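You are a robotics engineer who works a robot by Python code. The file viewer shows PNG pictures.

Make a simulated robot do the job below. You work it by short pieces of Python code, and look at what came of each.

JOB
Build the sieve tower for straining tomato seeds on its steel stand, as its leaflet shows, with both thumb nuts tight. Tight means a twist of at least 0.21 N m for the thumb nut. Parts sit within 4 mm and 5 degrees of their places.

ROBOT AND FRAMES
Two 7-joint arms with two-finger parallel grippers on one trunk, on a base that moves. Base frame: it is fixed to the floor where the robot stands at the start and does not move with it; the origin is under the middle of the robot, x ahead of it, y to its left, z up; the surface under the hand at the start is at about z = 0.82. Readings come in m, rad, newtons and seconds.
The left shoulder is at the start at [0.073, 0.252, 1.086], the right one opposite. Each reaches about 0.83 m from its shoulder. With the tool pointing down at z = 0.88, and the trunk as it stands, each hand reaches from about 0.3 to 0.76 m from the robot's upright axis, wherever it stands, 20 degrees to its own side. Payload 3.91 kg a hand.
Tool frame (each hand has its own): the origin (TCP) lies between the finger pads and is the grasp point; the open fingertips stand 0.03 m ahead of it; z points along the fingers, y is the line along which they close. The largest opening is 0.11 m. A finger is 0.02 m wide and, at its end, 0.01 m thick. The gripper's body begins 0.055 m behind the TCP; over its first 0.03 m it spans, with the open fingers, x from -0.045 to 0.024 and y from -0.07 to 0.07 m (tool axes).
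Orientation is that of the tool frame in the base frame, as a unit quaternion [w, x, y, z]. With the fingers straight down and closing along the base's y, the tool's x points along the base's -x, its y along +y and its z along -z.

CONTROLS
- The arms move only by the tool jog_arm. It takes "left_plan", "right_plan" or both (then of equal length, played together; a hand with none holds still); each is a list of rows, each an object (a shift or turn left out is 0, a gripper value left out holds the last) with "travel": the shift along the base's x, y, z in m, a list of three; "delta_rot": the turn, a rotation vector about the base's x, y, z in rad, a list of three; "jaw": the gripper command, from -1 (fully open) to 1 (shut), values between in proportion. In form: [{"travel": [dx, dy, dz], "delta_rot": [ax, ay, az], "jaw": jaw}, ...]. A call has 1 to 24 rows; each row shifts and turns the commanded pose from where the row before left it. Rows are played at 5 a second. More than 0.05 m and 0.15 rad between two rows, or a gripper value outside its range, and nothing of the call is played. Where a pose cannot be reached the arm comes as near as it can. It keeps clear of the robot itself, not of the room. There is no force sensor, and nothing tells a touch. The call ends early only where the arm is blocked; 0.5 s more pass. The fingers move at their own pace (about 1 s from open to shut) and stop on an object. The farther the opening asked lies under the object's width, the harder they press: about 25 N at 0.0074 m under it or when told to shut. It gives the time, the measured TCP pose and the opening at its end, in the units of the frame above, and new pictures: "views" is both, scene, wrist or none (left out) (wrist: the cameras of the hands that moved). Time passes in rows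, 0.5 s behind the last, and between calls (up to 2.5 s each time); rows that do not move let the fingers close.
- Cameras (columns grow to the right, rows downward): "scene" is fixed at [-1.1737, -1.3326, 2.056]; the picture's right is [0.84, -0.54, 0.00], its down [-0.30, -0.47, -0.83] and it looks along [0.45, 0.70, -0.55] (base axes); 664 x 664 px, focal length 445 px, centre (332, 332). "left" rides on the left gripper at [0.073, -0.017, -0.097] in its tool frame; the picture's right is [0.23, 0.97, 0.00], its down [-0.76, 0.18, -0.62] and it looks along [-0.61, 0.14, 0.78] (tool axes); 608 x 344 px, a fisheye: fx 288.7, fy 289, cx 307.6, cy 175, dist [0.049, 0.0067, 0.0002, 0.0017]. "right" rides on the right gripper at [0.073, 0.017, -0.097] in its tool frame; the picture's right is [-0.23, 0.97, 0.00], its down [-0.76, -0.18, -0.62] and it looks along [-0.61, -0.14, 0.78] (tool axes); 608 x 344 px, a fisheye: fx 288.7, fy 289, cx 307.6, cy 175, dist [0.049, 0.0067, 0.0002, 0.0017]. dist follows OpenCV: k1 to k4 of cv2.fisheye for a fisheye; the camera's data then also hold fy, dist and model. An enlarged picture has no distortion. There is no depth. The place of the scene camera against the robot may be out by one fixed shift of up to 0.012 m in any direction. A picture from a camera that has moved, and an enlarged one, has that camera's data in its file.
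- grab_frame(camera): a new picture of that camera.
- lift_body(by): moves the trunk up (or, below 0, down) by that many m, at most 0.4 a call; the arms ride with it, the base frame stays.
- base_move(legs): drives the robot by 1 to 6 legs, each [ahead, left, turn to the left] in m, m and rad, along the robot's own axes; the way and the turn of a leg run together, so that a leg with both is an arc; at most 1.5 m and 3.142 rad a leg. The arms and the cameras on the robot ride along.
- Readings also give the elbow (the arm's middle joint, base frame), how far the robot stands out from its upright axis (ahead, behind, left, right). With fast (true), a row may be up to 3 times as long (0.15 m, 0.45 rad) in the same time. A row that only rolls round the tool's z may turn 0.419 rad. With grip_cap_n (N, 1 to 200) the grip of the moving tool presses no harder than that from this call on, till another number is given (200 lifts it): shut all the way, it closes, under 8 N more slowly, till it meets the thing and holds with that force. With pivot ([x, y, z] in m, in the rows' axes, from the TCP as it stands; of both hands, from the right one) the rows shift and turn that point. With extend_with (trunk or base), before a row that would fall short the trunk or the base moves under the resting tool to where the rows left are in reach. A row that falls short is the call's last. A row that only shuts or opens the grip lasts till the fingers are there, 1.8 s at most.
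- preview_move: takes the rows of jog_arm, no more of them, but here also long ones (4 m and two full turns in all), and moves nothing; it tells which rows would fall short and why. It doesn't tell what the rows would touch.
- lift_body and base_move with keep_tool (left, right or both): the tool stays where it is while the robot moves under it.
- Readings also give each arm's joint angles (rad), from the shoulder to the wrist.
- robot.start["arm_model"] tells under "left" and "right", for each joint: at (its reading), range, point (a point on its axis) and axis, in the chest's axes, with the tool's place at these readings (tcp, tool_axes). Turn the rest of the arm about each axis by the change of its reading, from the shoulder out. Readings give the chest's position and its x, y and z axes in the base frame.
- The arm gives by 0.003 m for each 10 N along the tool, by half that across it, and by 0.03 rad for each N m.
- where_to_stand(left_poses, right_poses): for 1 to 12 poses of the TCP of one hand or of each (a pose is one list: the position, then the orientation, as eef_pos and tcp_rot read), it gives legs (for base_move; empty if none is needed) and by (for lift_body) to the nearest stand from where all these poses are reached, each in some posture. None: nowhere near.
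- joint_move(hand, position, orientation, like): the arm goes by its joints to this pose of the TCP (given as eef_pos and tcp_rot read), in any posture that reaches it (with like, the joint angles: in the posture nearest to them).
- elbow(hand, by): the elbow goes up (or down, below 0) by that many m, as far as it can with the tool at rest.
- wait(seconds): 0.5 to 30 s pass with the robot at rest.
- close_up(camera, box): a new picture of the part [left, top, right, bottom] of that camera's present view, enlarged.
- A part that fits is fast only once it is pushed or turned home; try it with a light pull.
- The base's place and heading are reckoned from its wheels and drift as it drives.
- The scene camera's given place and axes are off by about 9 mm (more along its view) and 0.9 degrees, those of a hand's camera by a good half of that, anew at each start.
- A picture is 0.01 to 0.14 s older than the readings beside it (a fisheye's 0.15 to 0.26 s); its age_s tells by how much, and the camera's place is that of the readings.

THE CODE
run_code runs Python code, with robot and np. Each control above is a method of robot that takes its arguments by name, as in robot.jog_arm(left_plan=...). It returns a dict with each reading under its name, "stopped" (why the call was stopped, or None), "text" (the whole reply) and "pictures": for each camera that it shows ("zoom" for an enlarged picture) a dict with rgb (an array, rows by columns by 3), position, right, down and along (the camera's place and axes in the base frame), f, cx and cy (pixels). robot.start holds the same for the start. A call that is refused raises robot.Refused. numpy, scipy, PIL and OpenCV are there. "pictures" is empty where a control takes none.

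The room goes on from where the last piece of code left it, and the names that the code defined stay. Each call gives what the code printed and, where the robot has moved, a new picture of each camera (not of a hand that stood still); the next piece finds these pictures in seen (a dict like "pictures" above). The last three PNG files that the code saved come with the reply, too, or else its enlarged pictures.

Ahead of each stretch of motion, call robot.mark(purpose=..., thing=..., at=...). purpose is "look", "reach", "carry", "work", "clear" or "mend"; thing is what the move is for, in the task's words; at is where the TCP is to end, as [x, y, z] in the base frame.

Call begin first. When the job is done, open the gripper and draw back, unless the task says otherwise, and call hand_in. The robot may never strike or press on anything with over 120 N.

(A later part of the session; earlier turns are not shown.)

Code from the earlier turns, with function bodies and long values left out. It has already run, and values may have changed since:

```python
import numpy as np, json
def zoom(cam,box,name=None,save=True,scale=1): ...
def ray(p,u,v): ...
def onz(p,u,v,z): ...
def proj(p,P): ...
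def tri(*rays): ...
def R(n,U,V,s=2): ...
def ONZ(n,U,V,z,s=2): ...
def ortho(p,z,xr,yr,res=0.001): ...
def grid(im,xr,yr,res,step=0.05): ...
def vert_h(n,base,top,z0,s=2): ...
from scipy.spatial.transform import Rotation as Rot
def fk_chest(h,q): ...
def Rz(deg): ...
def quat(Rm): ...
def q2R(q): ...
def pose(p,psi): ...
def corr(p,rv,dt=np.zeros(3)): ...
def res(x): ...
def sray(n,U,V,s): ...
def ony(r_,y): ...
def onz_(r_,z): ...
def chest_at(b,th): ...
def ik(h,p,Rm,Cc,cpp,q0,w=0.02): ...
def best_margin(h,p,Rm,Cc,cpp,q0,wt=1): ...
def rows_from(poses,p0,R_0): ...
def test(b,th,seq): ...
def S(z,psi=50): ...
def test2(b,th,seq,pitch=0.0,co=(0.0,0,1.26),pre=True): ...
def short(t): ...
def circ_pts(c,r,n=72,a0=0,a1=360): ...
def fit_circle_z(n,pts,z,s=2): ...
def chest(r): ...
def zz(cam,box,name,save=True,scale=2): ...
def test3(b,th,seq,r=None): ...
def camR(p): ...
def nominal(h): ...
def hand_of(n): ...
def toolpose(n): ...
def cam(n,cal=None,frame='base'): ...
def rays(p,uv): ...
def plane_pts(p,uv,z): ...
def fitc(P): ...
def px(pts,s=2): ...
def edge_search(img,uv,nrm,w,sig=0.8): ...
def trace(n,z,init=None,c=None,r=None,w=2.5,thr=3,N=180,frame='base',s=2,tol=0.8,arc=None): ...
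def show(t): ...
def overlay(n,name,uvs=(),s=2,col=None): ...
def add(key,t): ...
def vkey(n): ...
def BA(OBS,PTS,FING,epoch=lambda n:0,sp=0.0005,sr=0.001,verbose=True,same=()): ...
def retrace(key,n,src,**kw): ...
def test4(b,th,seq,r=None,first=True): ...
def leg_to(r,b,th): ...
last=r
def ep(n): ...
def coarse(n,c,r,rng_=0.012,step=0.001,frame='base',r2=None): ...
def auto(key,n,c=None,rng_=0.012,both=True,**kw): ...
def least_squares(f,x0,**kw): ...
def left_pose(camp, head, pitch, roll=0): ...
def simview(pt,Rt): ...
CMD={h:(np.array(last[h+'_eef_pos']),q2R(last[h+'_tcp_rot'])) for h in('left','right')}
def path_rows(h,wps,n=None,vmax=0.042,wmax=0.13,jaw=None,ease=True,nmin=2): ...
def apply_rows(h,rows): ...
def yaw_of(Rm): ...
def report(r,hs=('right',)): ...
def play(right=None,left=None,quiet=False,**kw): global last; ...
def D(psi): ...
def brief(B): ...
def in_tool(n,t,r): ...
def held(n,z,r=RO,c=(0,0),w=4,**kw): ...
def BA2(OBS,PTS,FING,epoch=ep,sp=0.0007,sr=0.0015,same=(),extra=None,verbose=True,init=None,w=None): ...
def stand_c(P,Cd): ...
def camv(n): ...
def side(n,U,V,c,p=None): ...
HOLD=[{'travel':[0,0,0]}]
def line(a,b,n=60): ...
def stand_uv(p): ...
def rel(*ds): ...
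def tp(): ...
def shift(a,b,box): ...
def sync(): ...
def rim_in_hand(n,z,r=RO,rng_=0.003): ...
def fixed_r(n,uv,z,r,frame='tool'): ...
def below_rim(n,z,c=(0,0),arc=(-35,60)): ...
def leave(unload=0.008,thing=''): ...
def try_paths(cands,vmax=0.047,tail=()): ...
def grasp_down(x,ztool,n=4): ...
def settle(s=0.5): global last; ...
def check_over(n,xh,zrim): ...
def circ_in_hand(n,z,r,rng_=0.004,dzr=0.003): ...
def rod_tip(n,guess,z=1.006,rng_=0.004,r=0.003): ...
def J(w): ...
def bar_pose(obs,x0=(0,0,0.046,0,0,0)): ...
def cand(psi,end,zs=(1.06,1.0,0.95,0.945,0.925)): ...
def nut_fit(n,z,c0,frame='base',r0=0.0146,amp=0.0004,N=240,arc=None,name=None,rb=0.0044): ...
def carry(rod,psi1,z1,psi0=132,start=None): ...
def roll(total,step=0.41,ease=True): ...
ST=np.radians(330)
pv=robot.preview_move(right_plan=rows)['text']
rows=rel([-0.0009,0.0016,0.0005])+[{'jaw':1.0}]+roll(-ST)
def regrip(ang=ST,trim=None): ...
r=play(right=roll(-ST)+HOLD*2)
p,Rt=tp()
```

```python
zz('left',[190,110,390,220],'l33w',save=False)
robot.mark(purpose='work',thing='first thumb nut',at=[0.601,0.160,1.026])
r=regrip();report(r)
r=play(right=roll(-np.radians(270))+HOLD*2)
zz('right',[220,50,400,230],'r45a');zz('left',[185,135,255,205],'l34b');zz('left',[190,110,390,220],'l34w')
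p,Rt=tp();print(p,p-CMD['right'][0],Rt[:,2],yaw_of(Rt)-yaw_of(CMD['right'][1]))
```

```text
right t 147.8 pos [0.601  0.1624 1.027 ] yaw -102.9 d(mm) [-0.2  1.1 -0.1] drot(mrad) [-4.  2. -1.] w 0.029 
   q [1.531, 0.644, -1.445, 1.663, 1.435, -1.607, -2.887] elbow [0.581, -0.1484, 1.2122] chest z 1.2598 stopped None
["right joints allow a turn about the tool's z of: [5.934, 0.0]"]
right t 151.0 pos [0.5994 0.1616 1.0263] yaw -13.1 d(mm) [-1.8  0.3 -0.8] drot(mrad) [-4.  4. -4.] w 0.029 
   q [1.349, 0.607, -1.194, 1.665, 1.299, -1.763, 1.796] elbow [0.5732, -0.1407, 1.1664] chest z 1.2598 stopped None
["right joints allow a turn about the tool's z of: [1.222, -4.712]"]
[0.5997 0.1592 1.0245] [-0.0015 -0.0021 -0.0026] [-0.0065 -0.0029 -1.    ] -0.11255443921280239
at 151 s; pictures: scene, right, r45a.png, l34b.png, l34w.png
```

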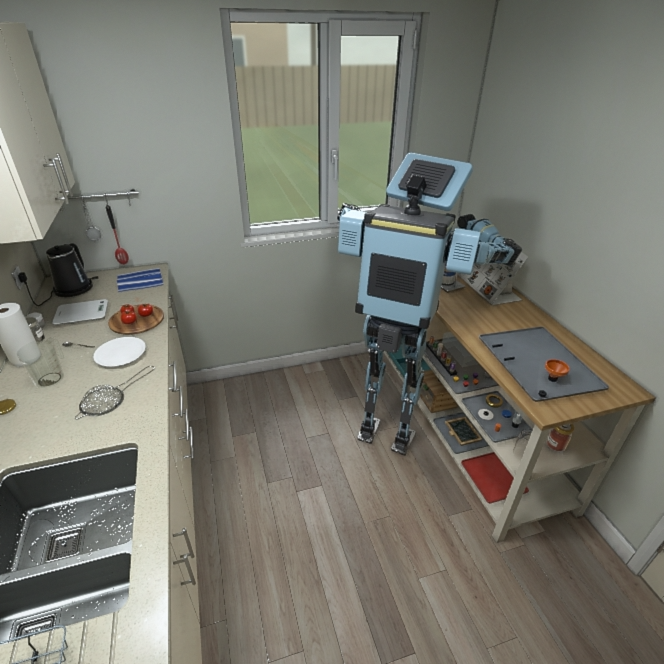

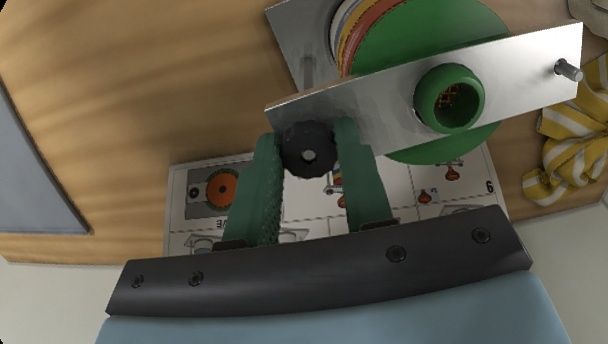

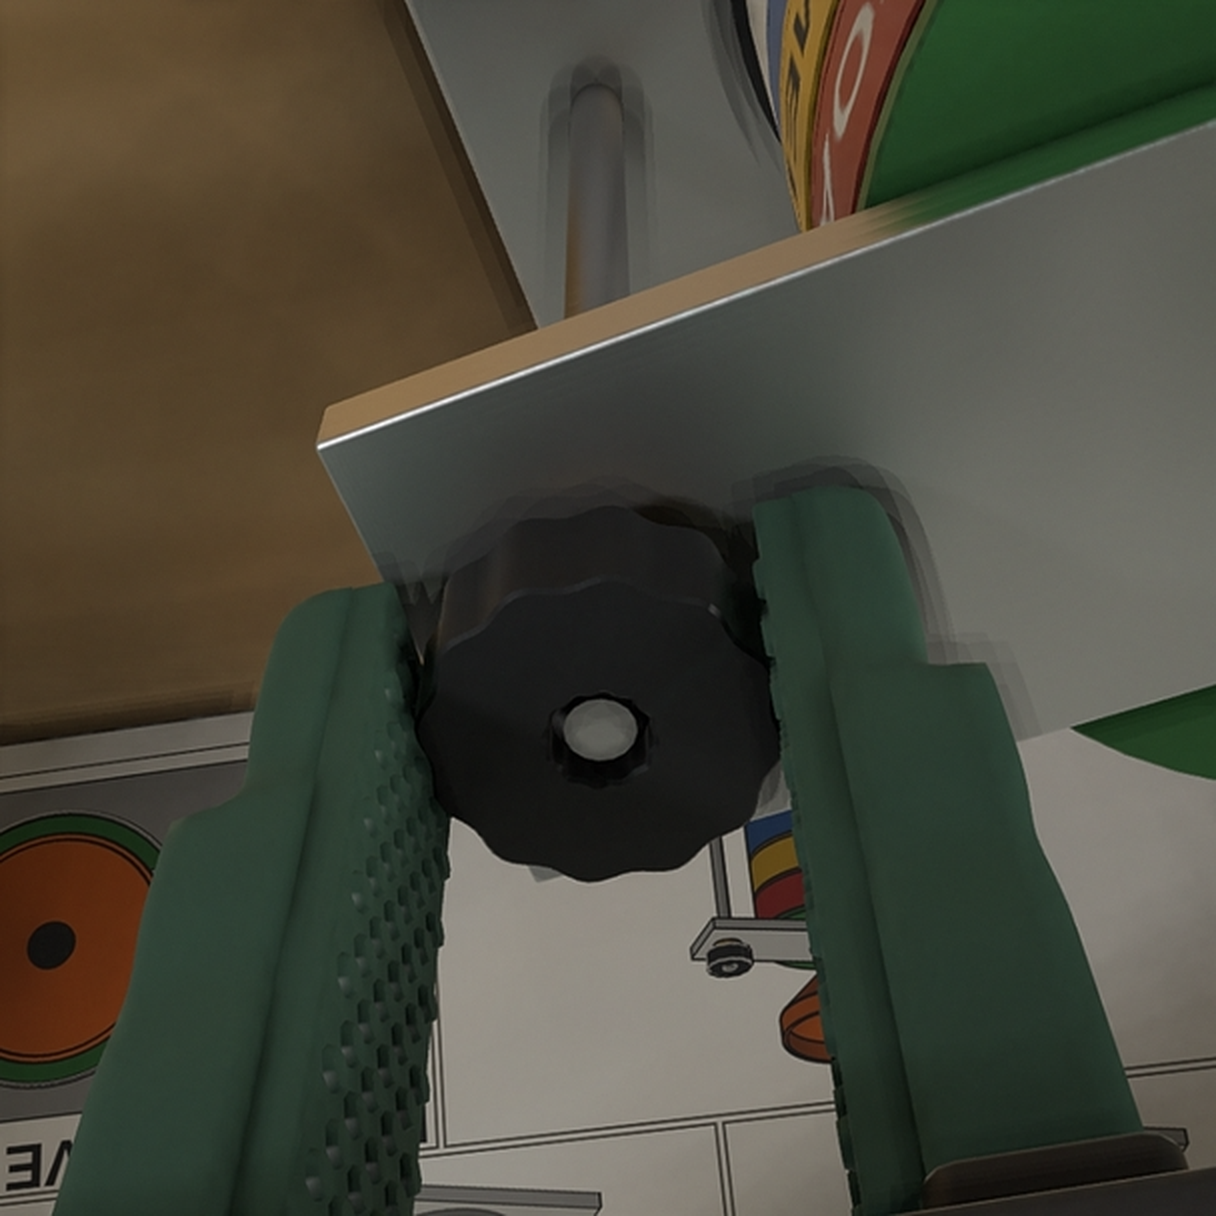

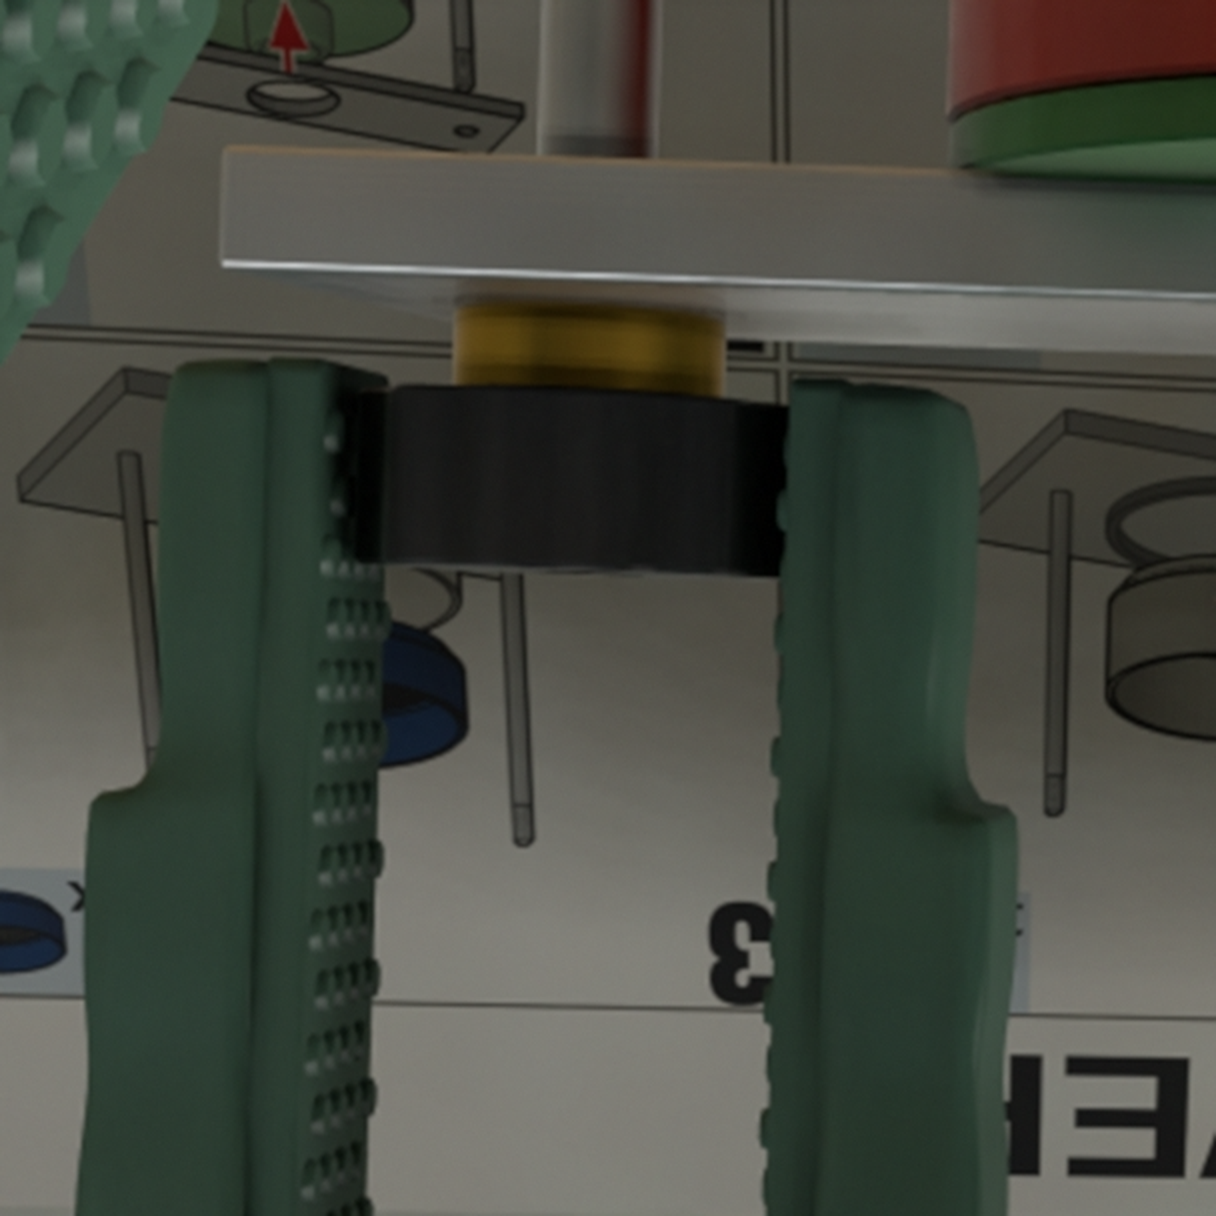

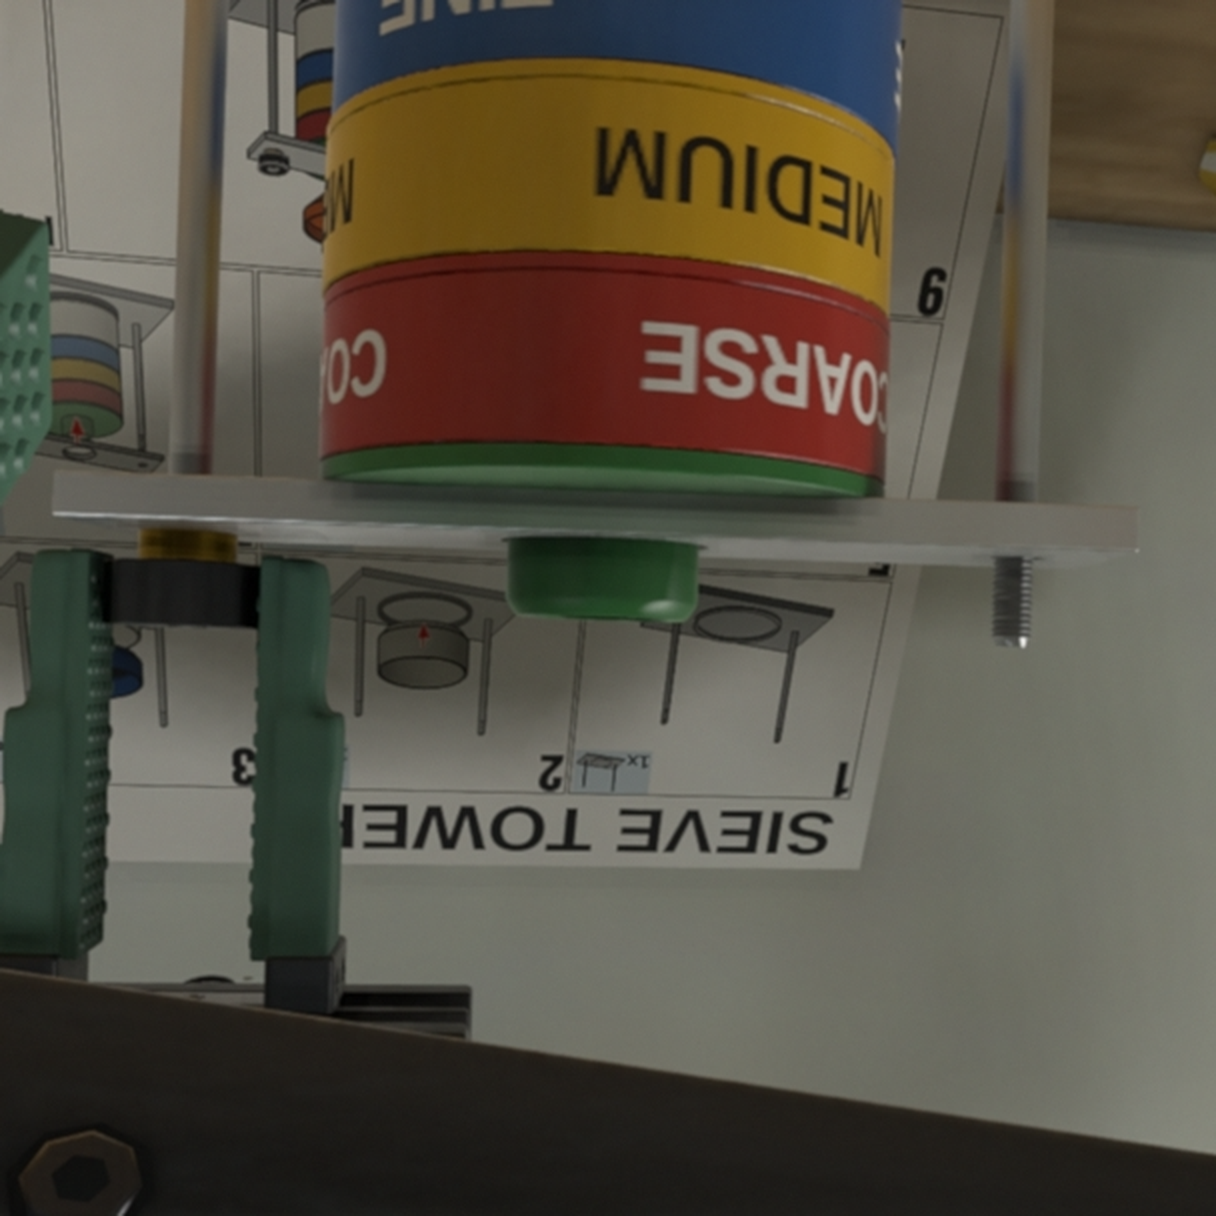

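```python
def lag():
    a=Rot.from_matrix(q2R(last['right_tcp_rot'])@CMD['right'][1].T).as_rotvec()[2]
    b=np.mean([Rot.from_matrix(tp()[1]@CMD['right'][1].T).as_rotvec()[2] for _ in range(1)])
    return round(a*1000,1),round(b*1000,1),last['right_grip_width'],last['right_joint angles'][6]
def nut_phase(n,zt=0.016):
    pc=cam(n,frame='tool');return pc
robot.mark(purpose='work',thing='first thumb nut',at=[0.601,0.160,1.025])
print(lag())
for i in range(2):
    r=play(right=[{'delta_rot':[0,0,-0.18]}]*3+HOLD,quiet=True);L=lag();print(L,r['stopped'])
    if L[0]>9 or L[2]>0.0293: break
zz('right',[220,50,400,230],'r46a');zz('left',[185,135,255,205],'l35b');zz('left',[190,110,390,220],'l35w')
```

```text
(np.float64(-4.0), np.float64(-2.0), 0.029, 1.796)
(np.float64(-4.4), np.float64(-4.1), 0.029, 2.328) None
(np.float64(-5.4), np.float64(-6.7), 0.029, 2.857) None
at 153 s; pictures: scene, right, r46a.png, l35b.png, l35w.png
```

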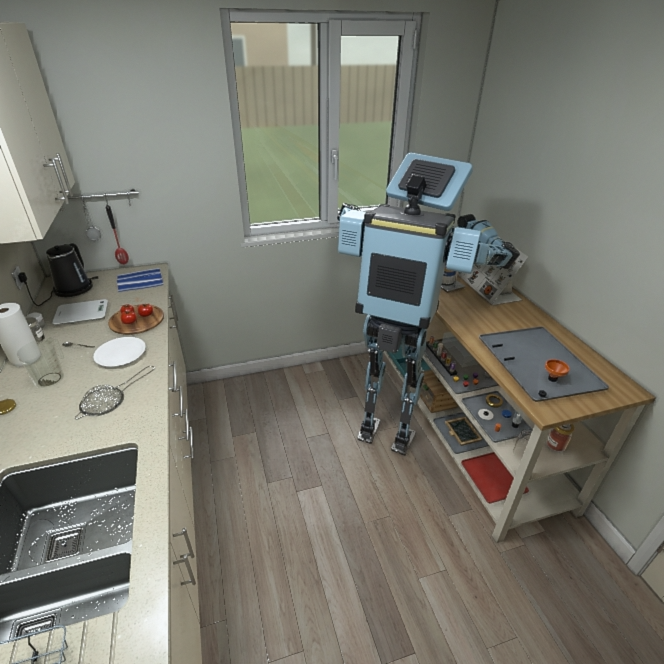

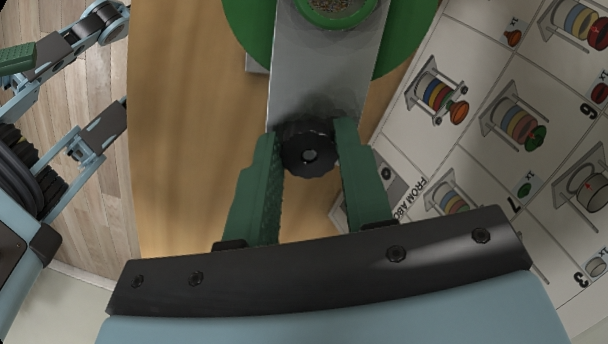

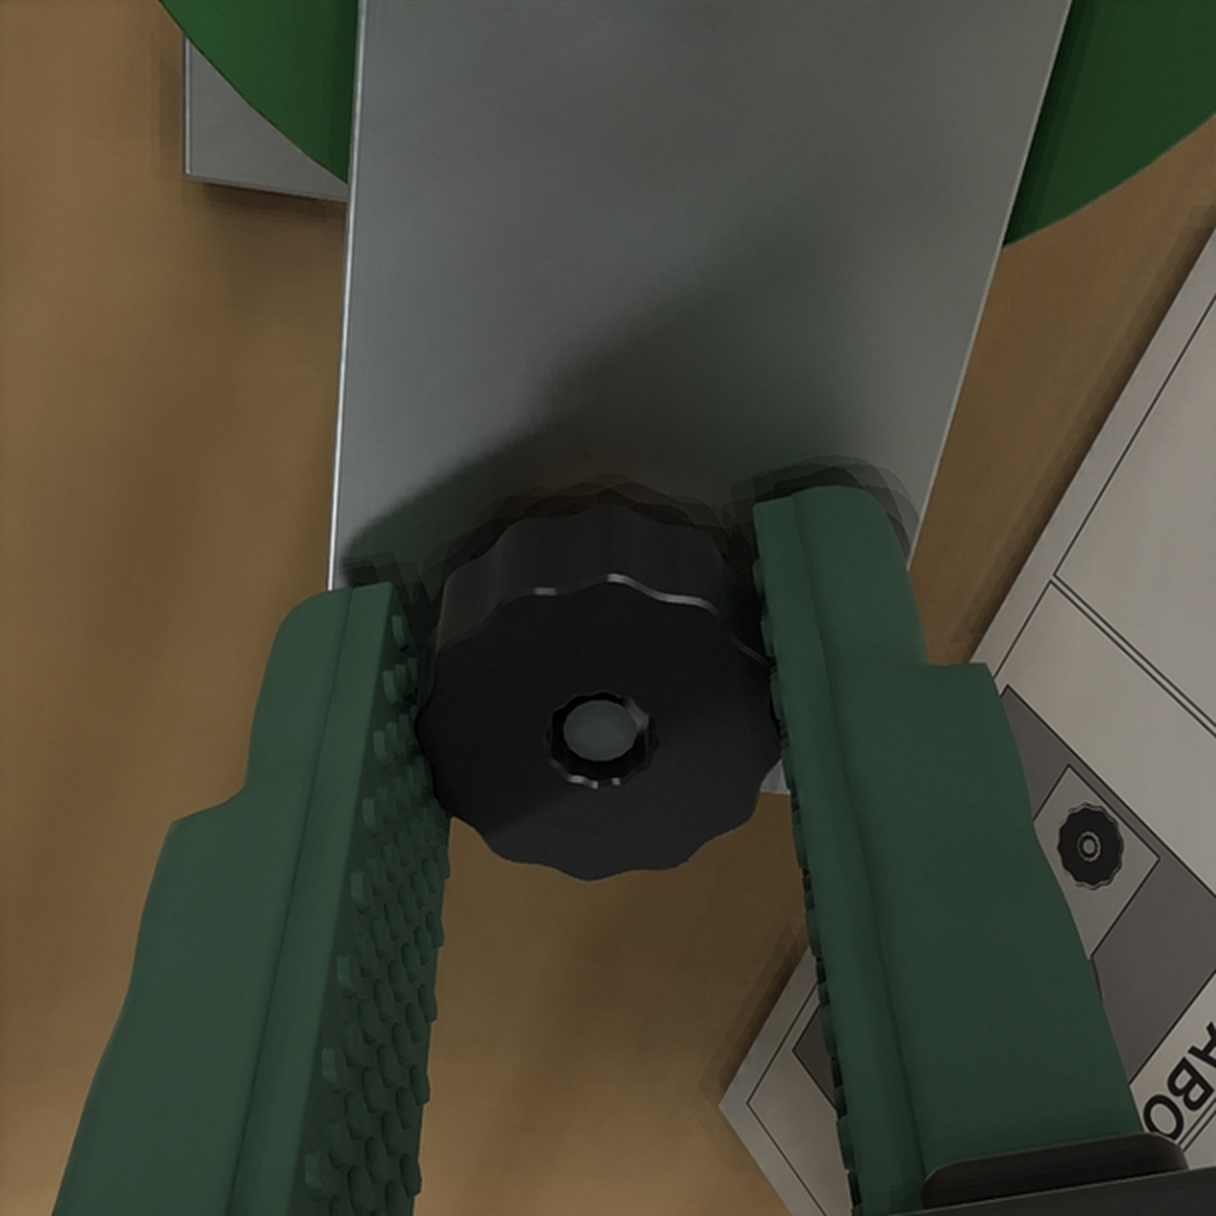

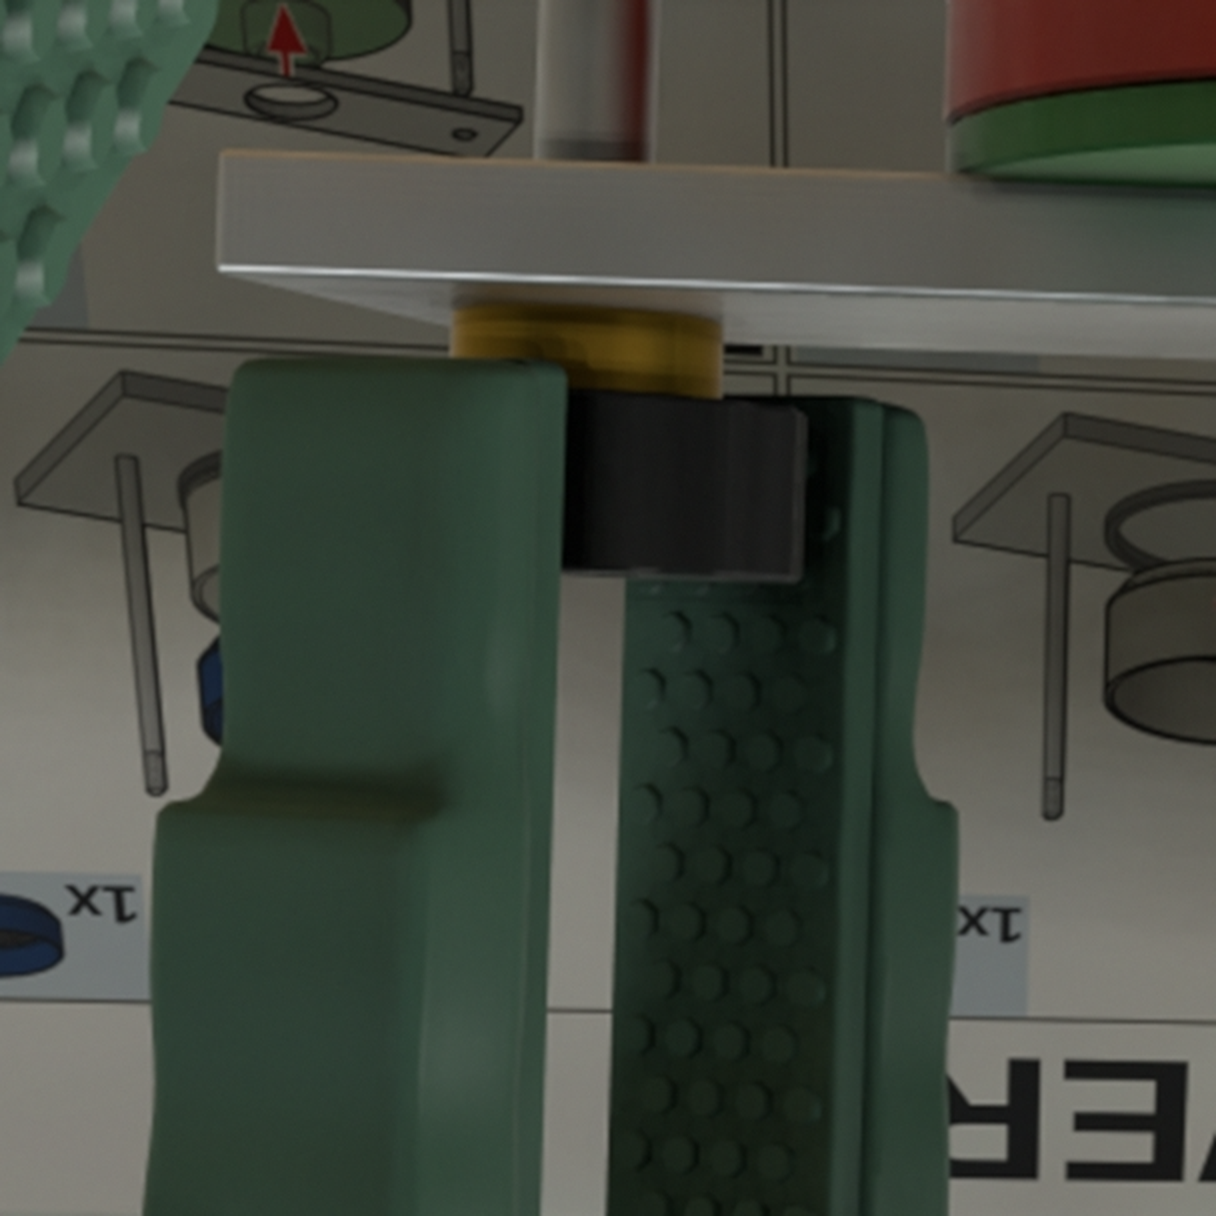

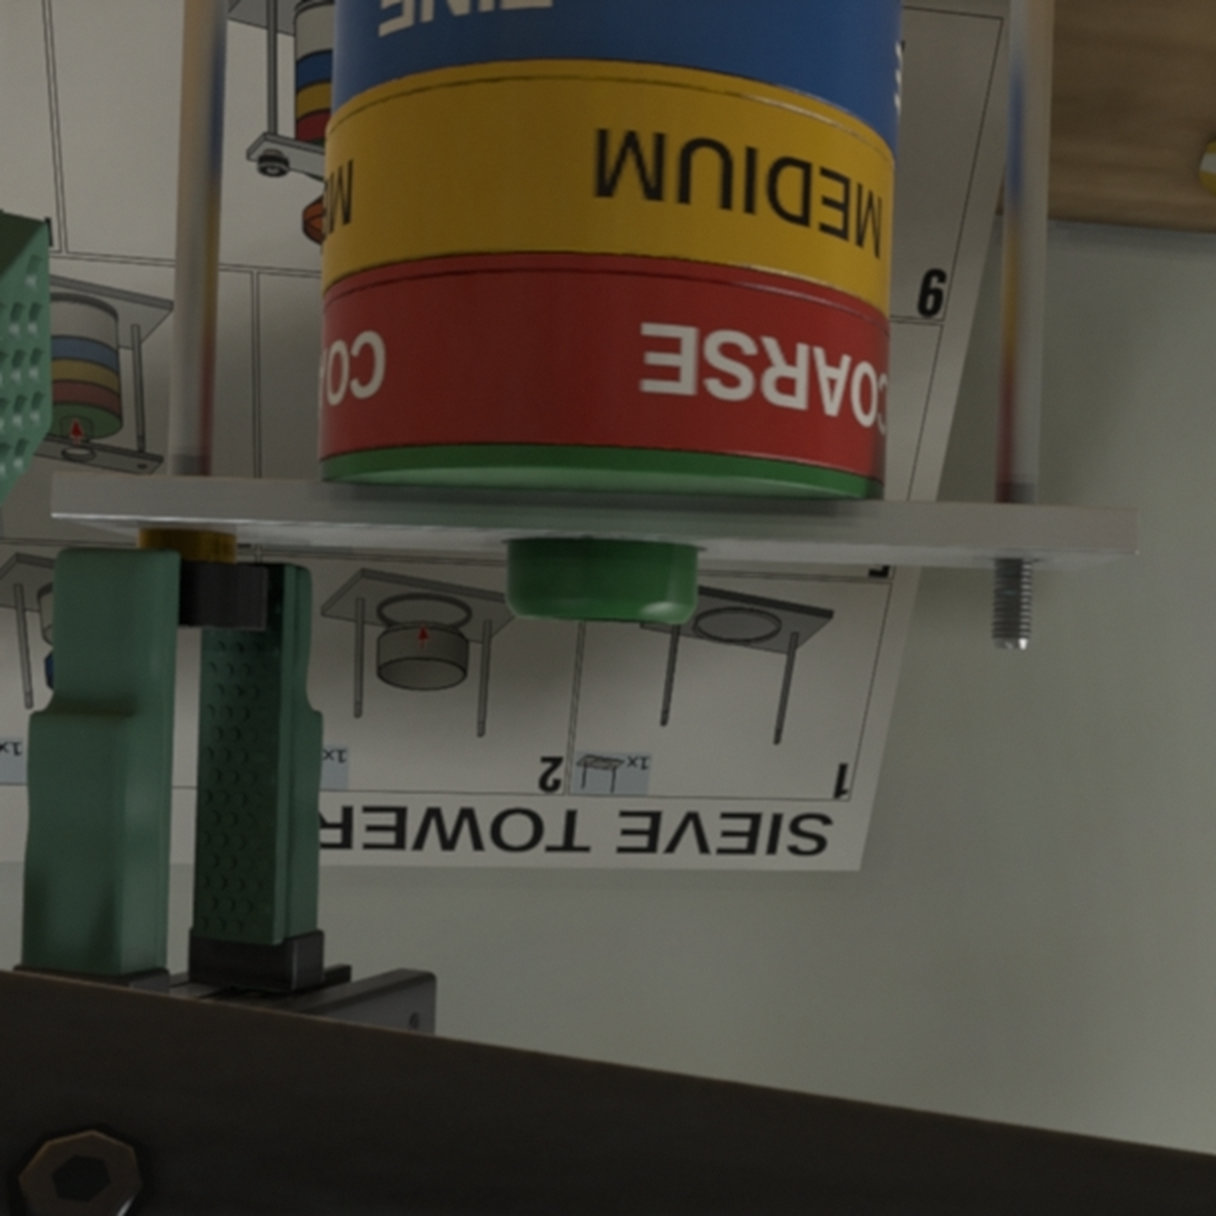

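```python
robot.mark(purpose='work',thing='first thumb nut',at=[0.601,0.160,1.025])
r=regrip(np.radians(240));print(lag())
for i in range(3):
    r=play(right=[{'delta_rot':[0,0,-0.175]}]*3+HOLD,quiet=True);L=lag();print(L,r['stopped'])
    if L[0]>6 or L[2]>0.0293 or r['stopped']: break
zz('right',[220,50,400,230],'r47a');zz('left',[185,135,255,205],'l36b');zz('left',[190,110,390,220],'l36w')
```

```text
(np.float64(-1.4), np.float64(0.6), 0.029, -1.295)
(np.float64(-1.9), np.float64(-0.8), 0.029, -0.768) None
(np.float64(-2.6), np.float64(0.8), 0.029, -0.244) None
(np.float64(2.0), np.float64(2.5), 0.029, 0.272) None
at 160 s; pictures: scene, right, r47a.png, l36b.png, l36w.png
```

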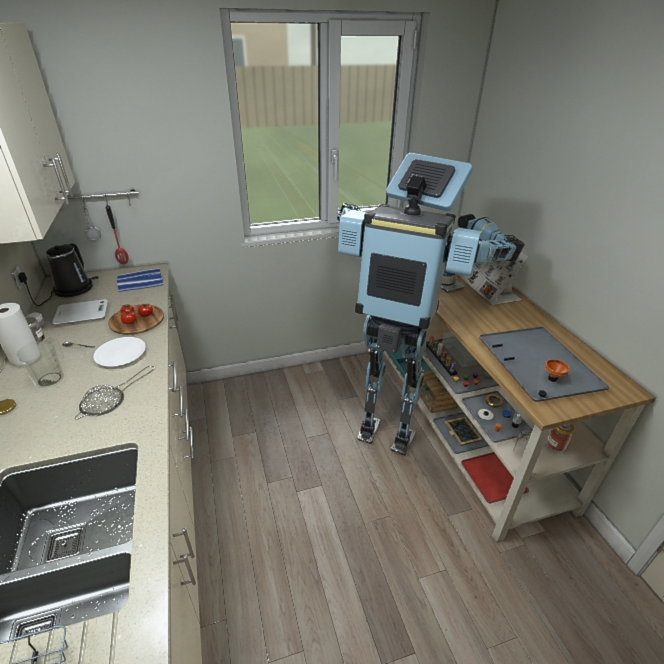

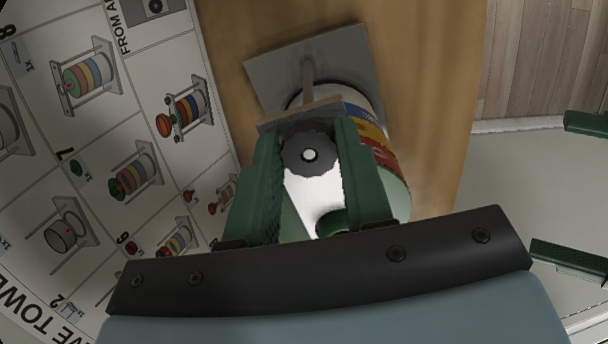

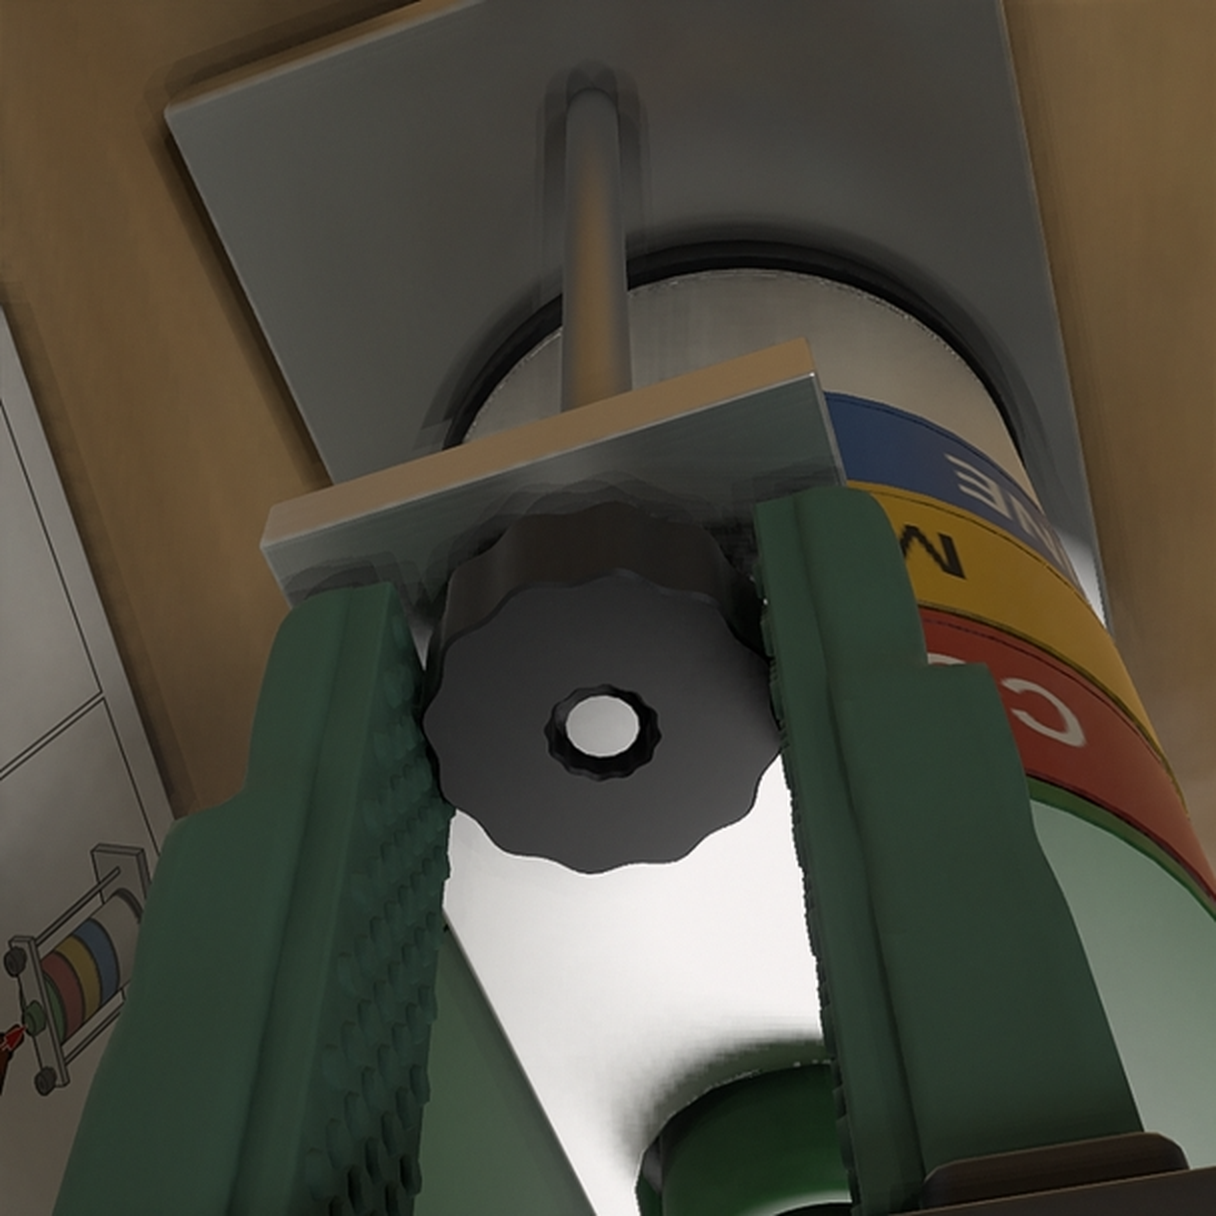

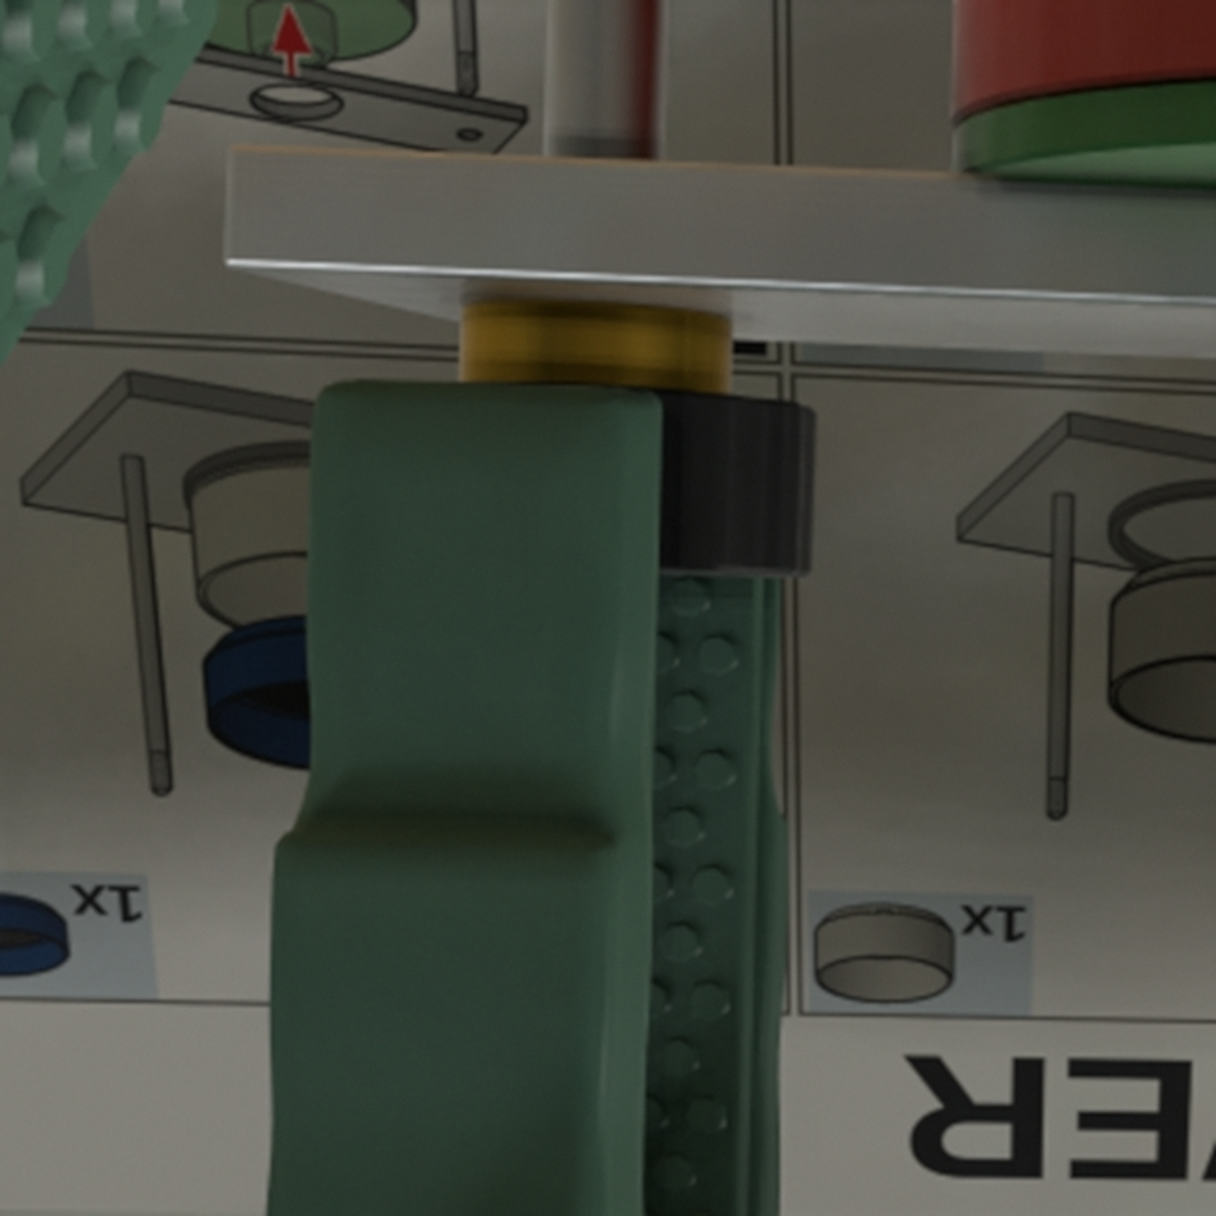

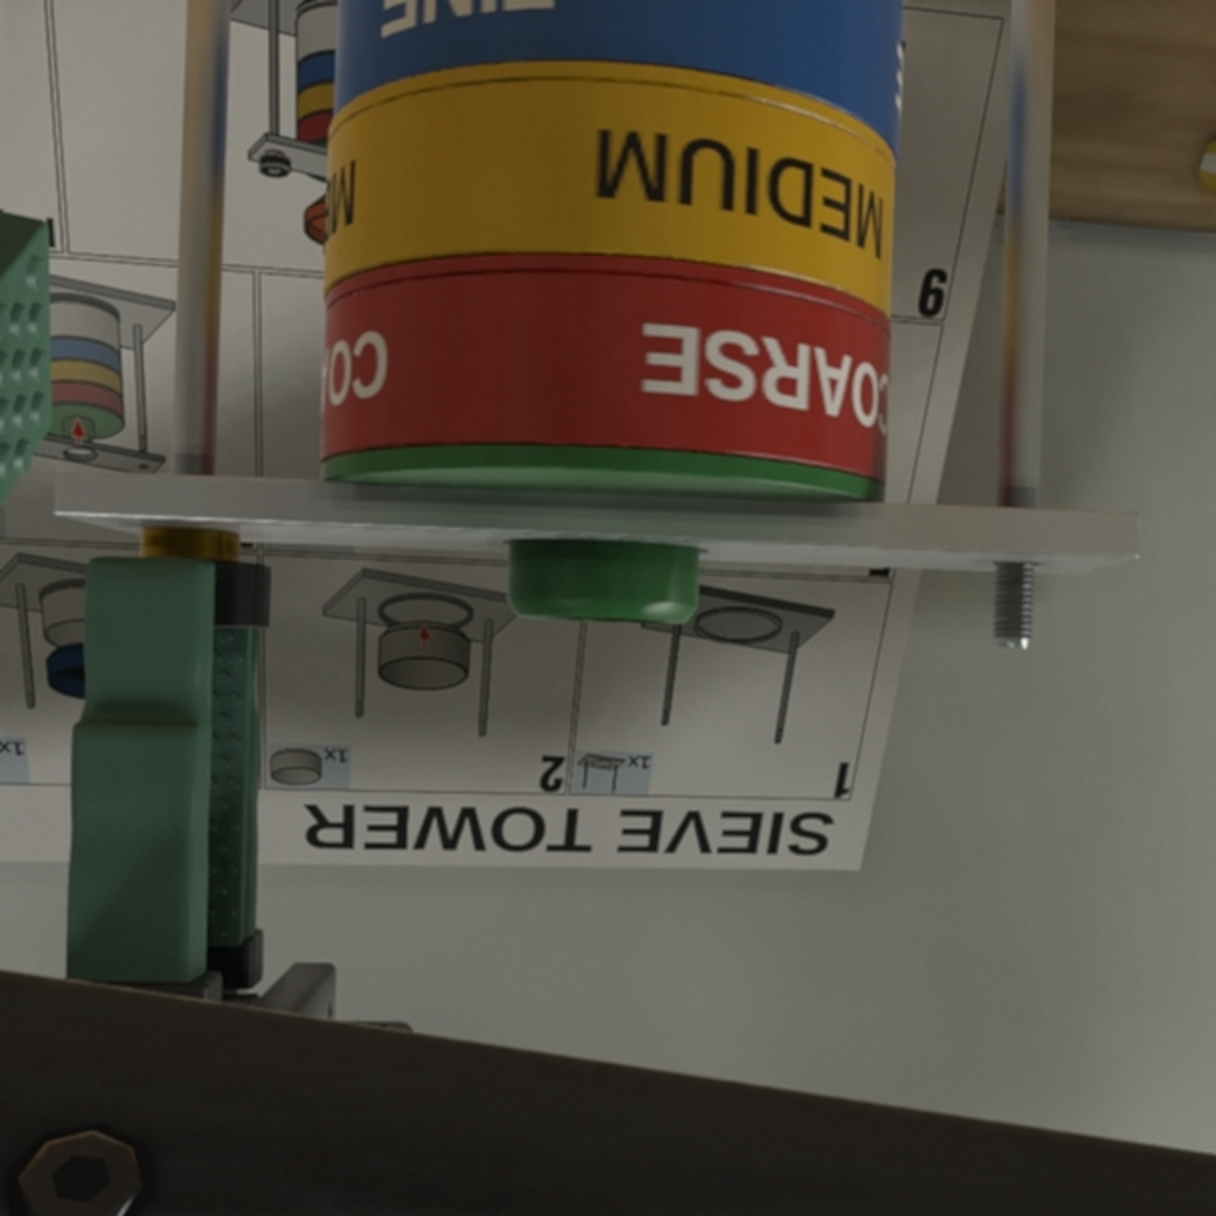

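```python
r=play(right=[{'delta_rot':[0,0,-0.175]}]*3+HOLD*2,quiet=True);L=lag();print(L,r['stopped']);report(r)
zz('right',[220,50,400,230],'r48a');zz('left',[185,135,255,205],'l37b');zz('left',[190,110,390,220],'l37w')
```

```text
(np.float64(-0.4), np.float64(1.4), 0.029, 0.796) None
right t 160.7 pos [0.5993 0.1595 1.0279] yaw 44.9 d(mm) [-1.9 -1.8  0.8] drot(mrad) [-4.  5. -0.] w 0.029 
   q [1.396, 0.625, -1.258, 1.67, 1.337, -1.724, 0.796] elbow [0.5752, -0.1425, 1.1806] chest z 1.2605 stopped None
["right joints allow a turn about the tool's z of: [2.269, -3.84]"]
at 161 s; pictures: scene, right, r48a.png, l37b.png, l37w.png
```

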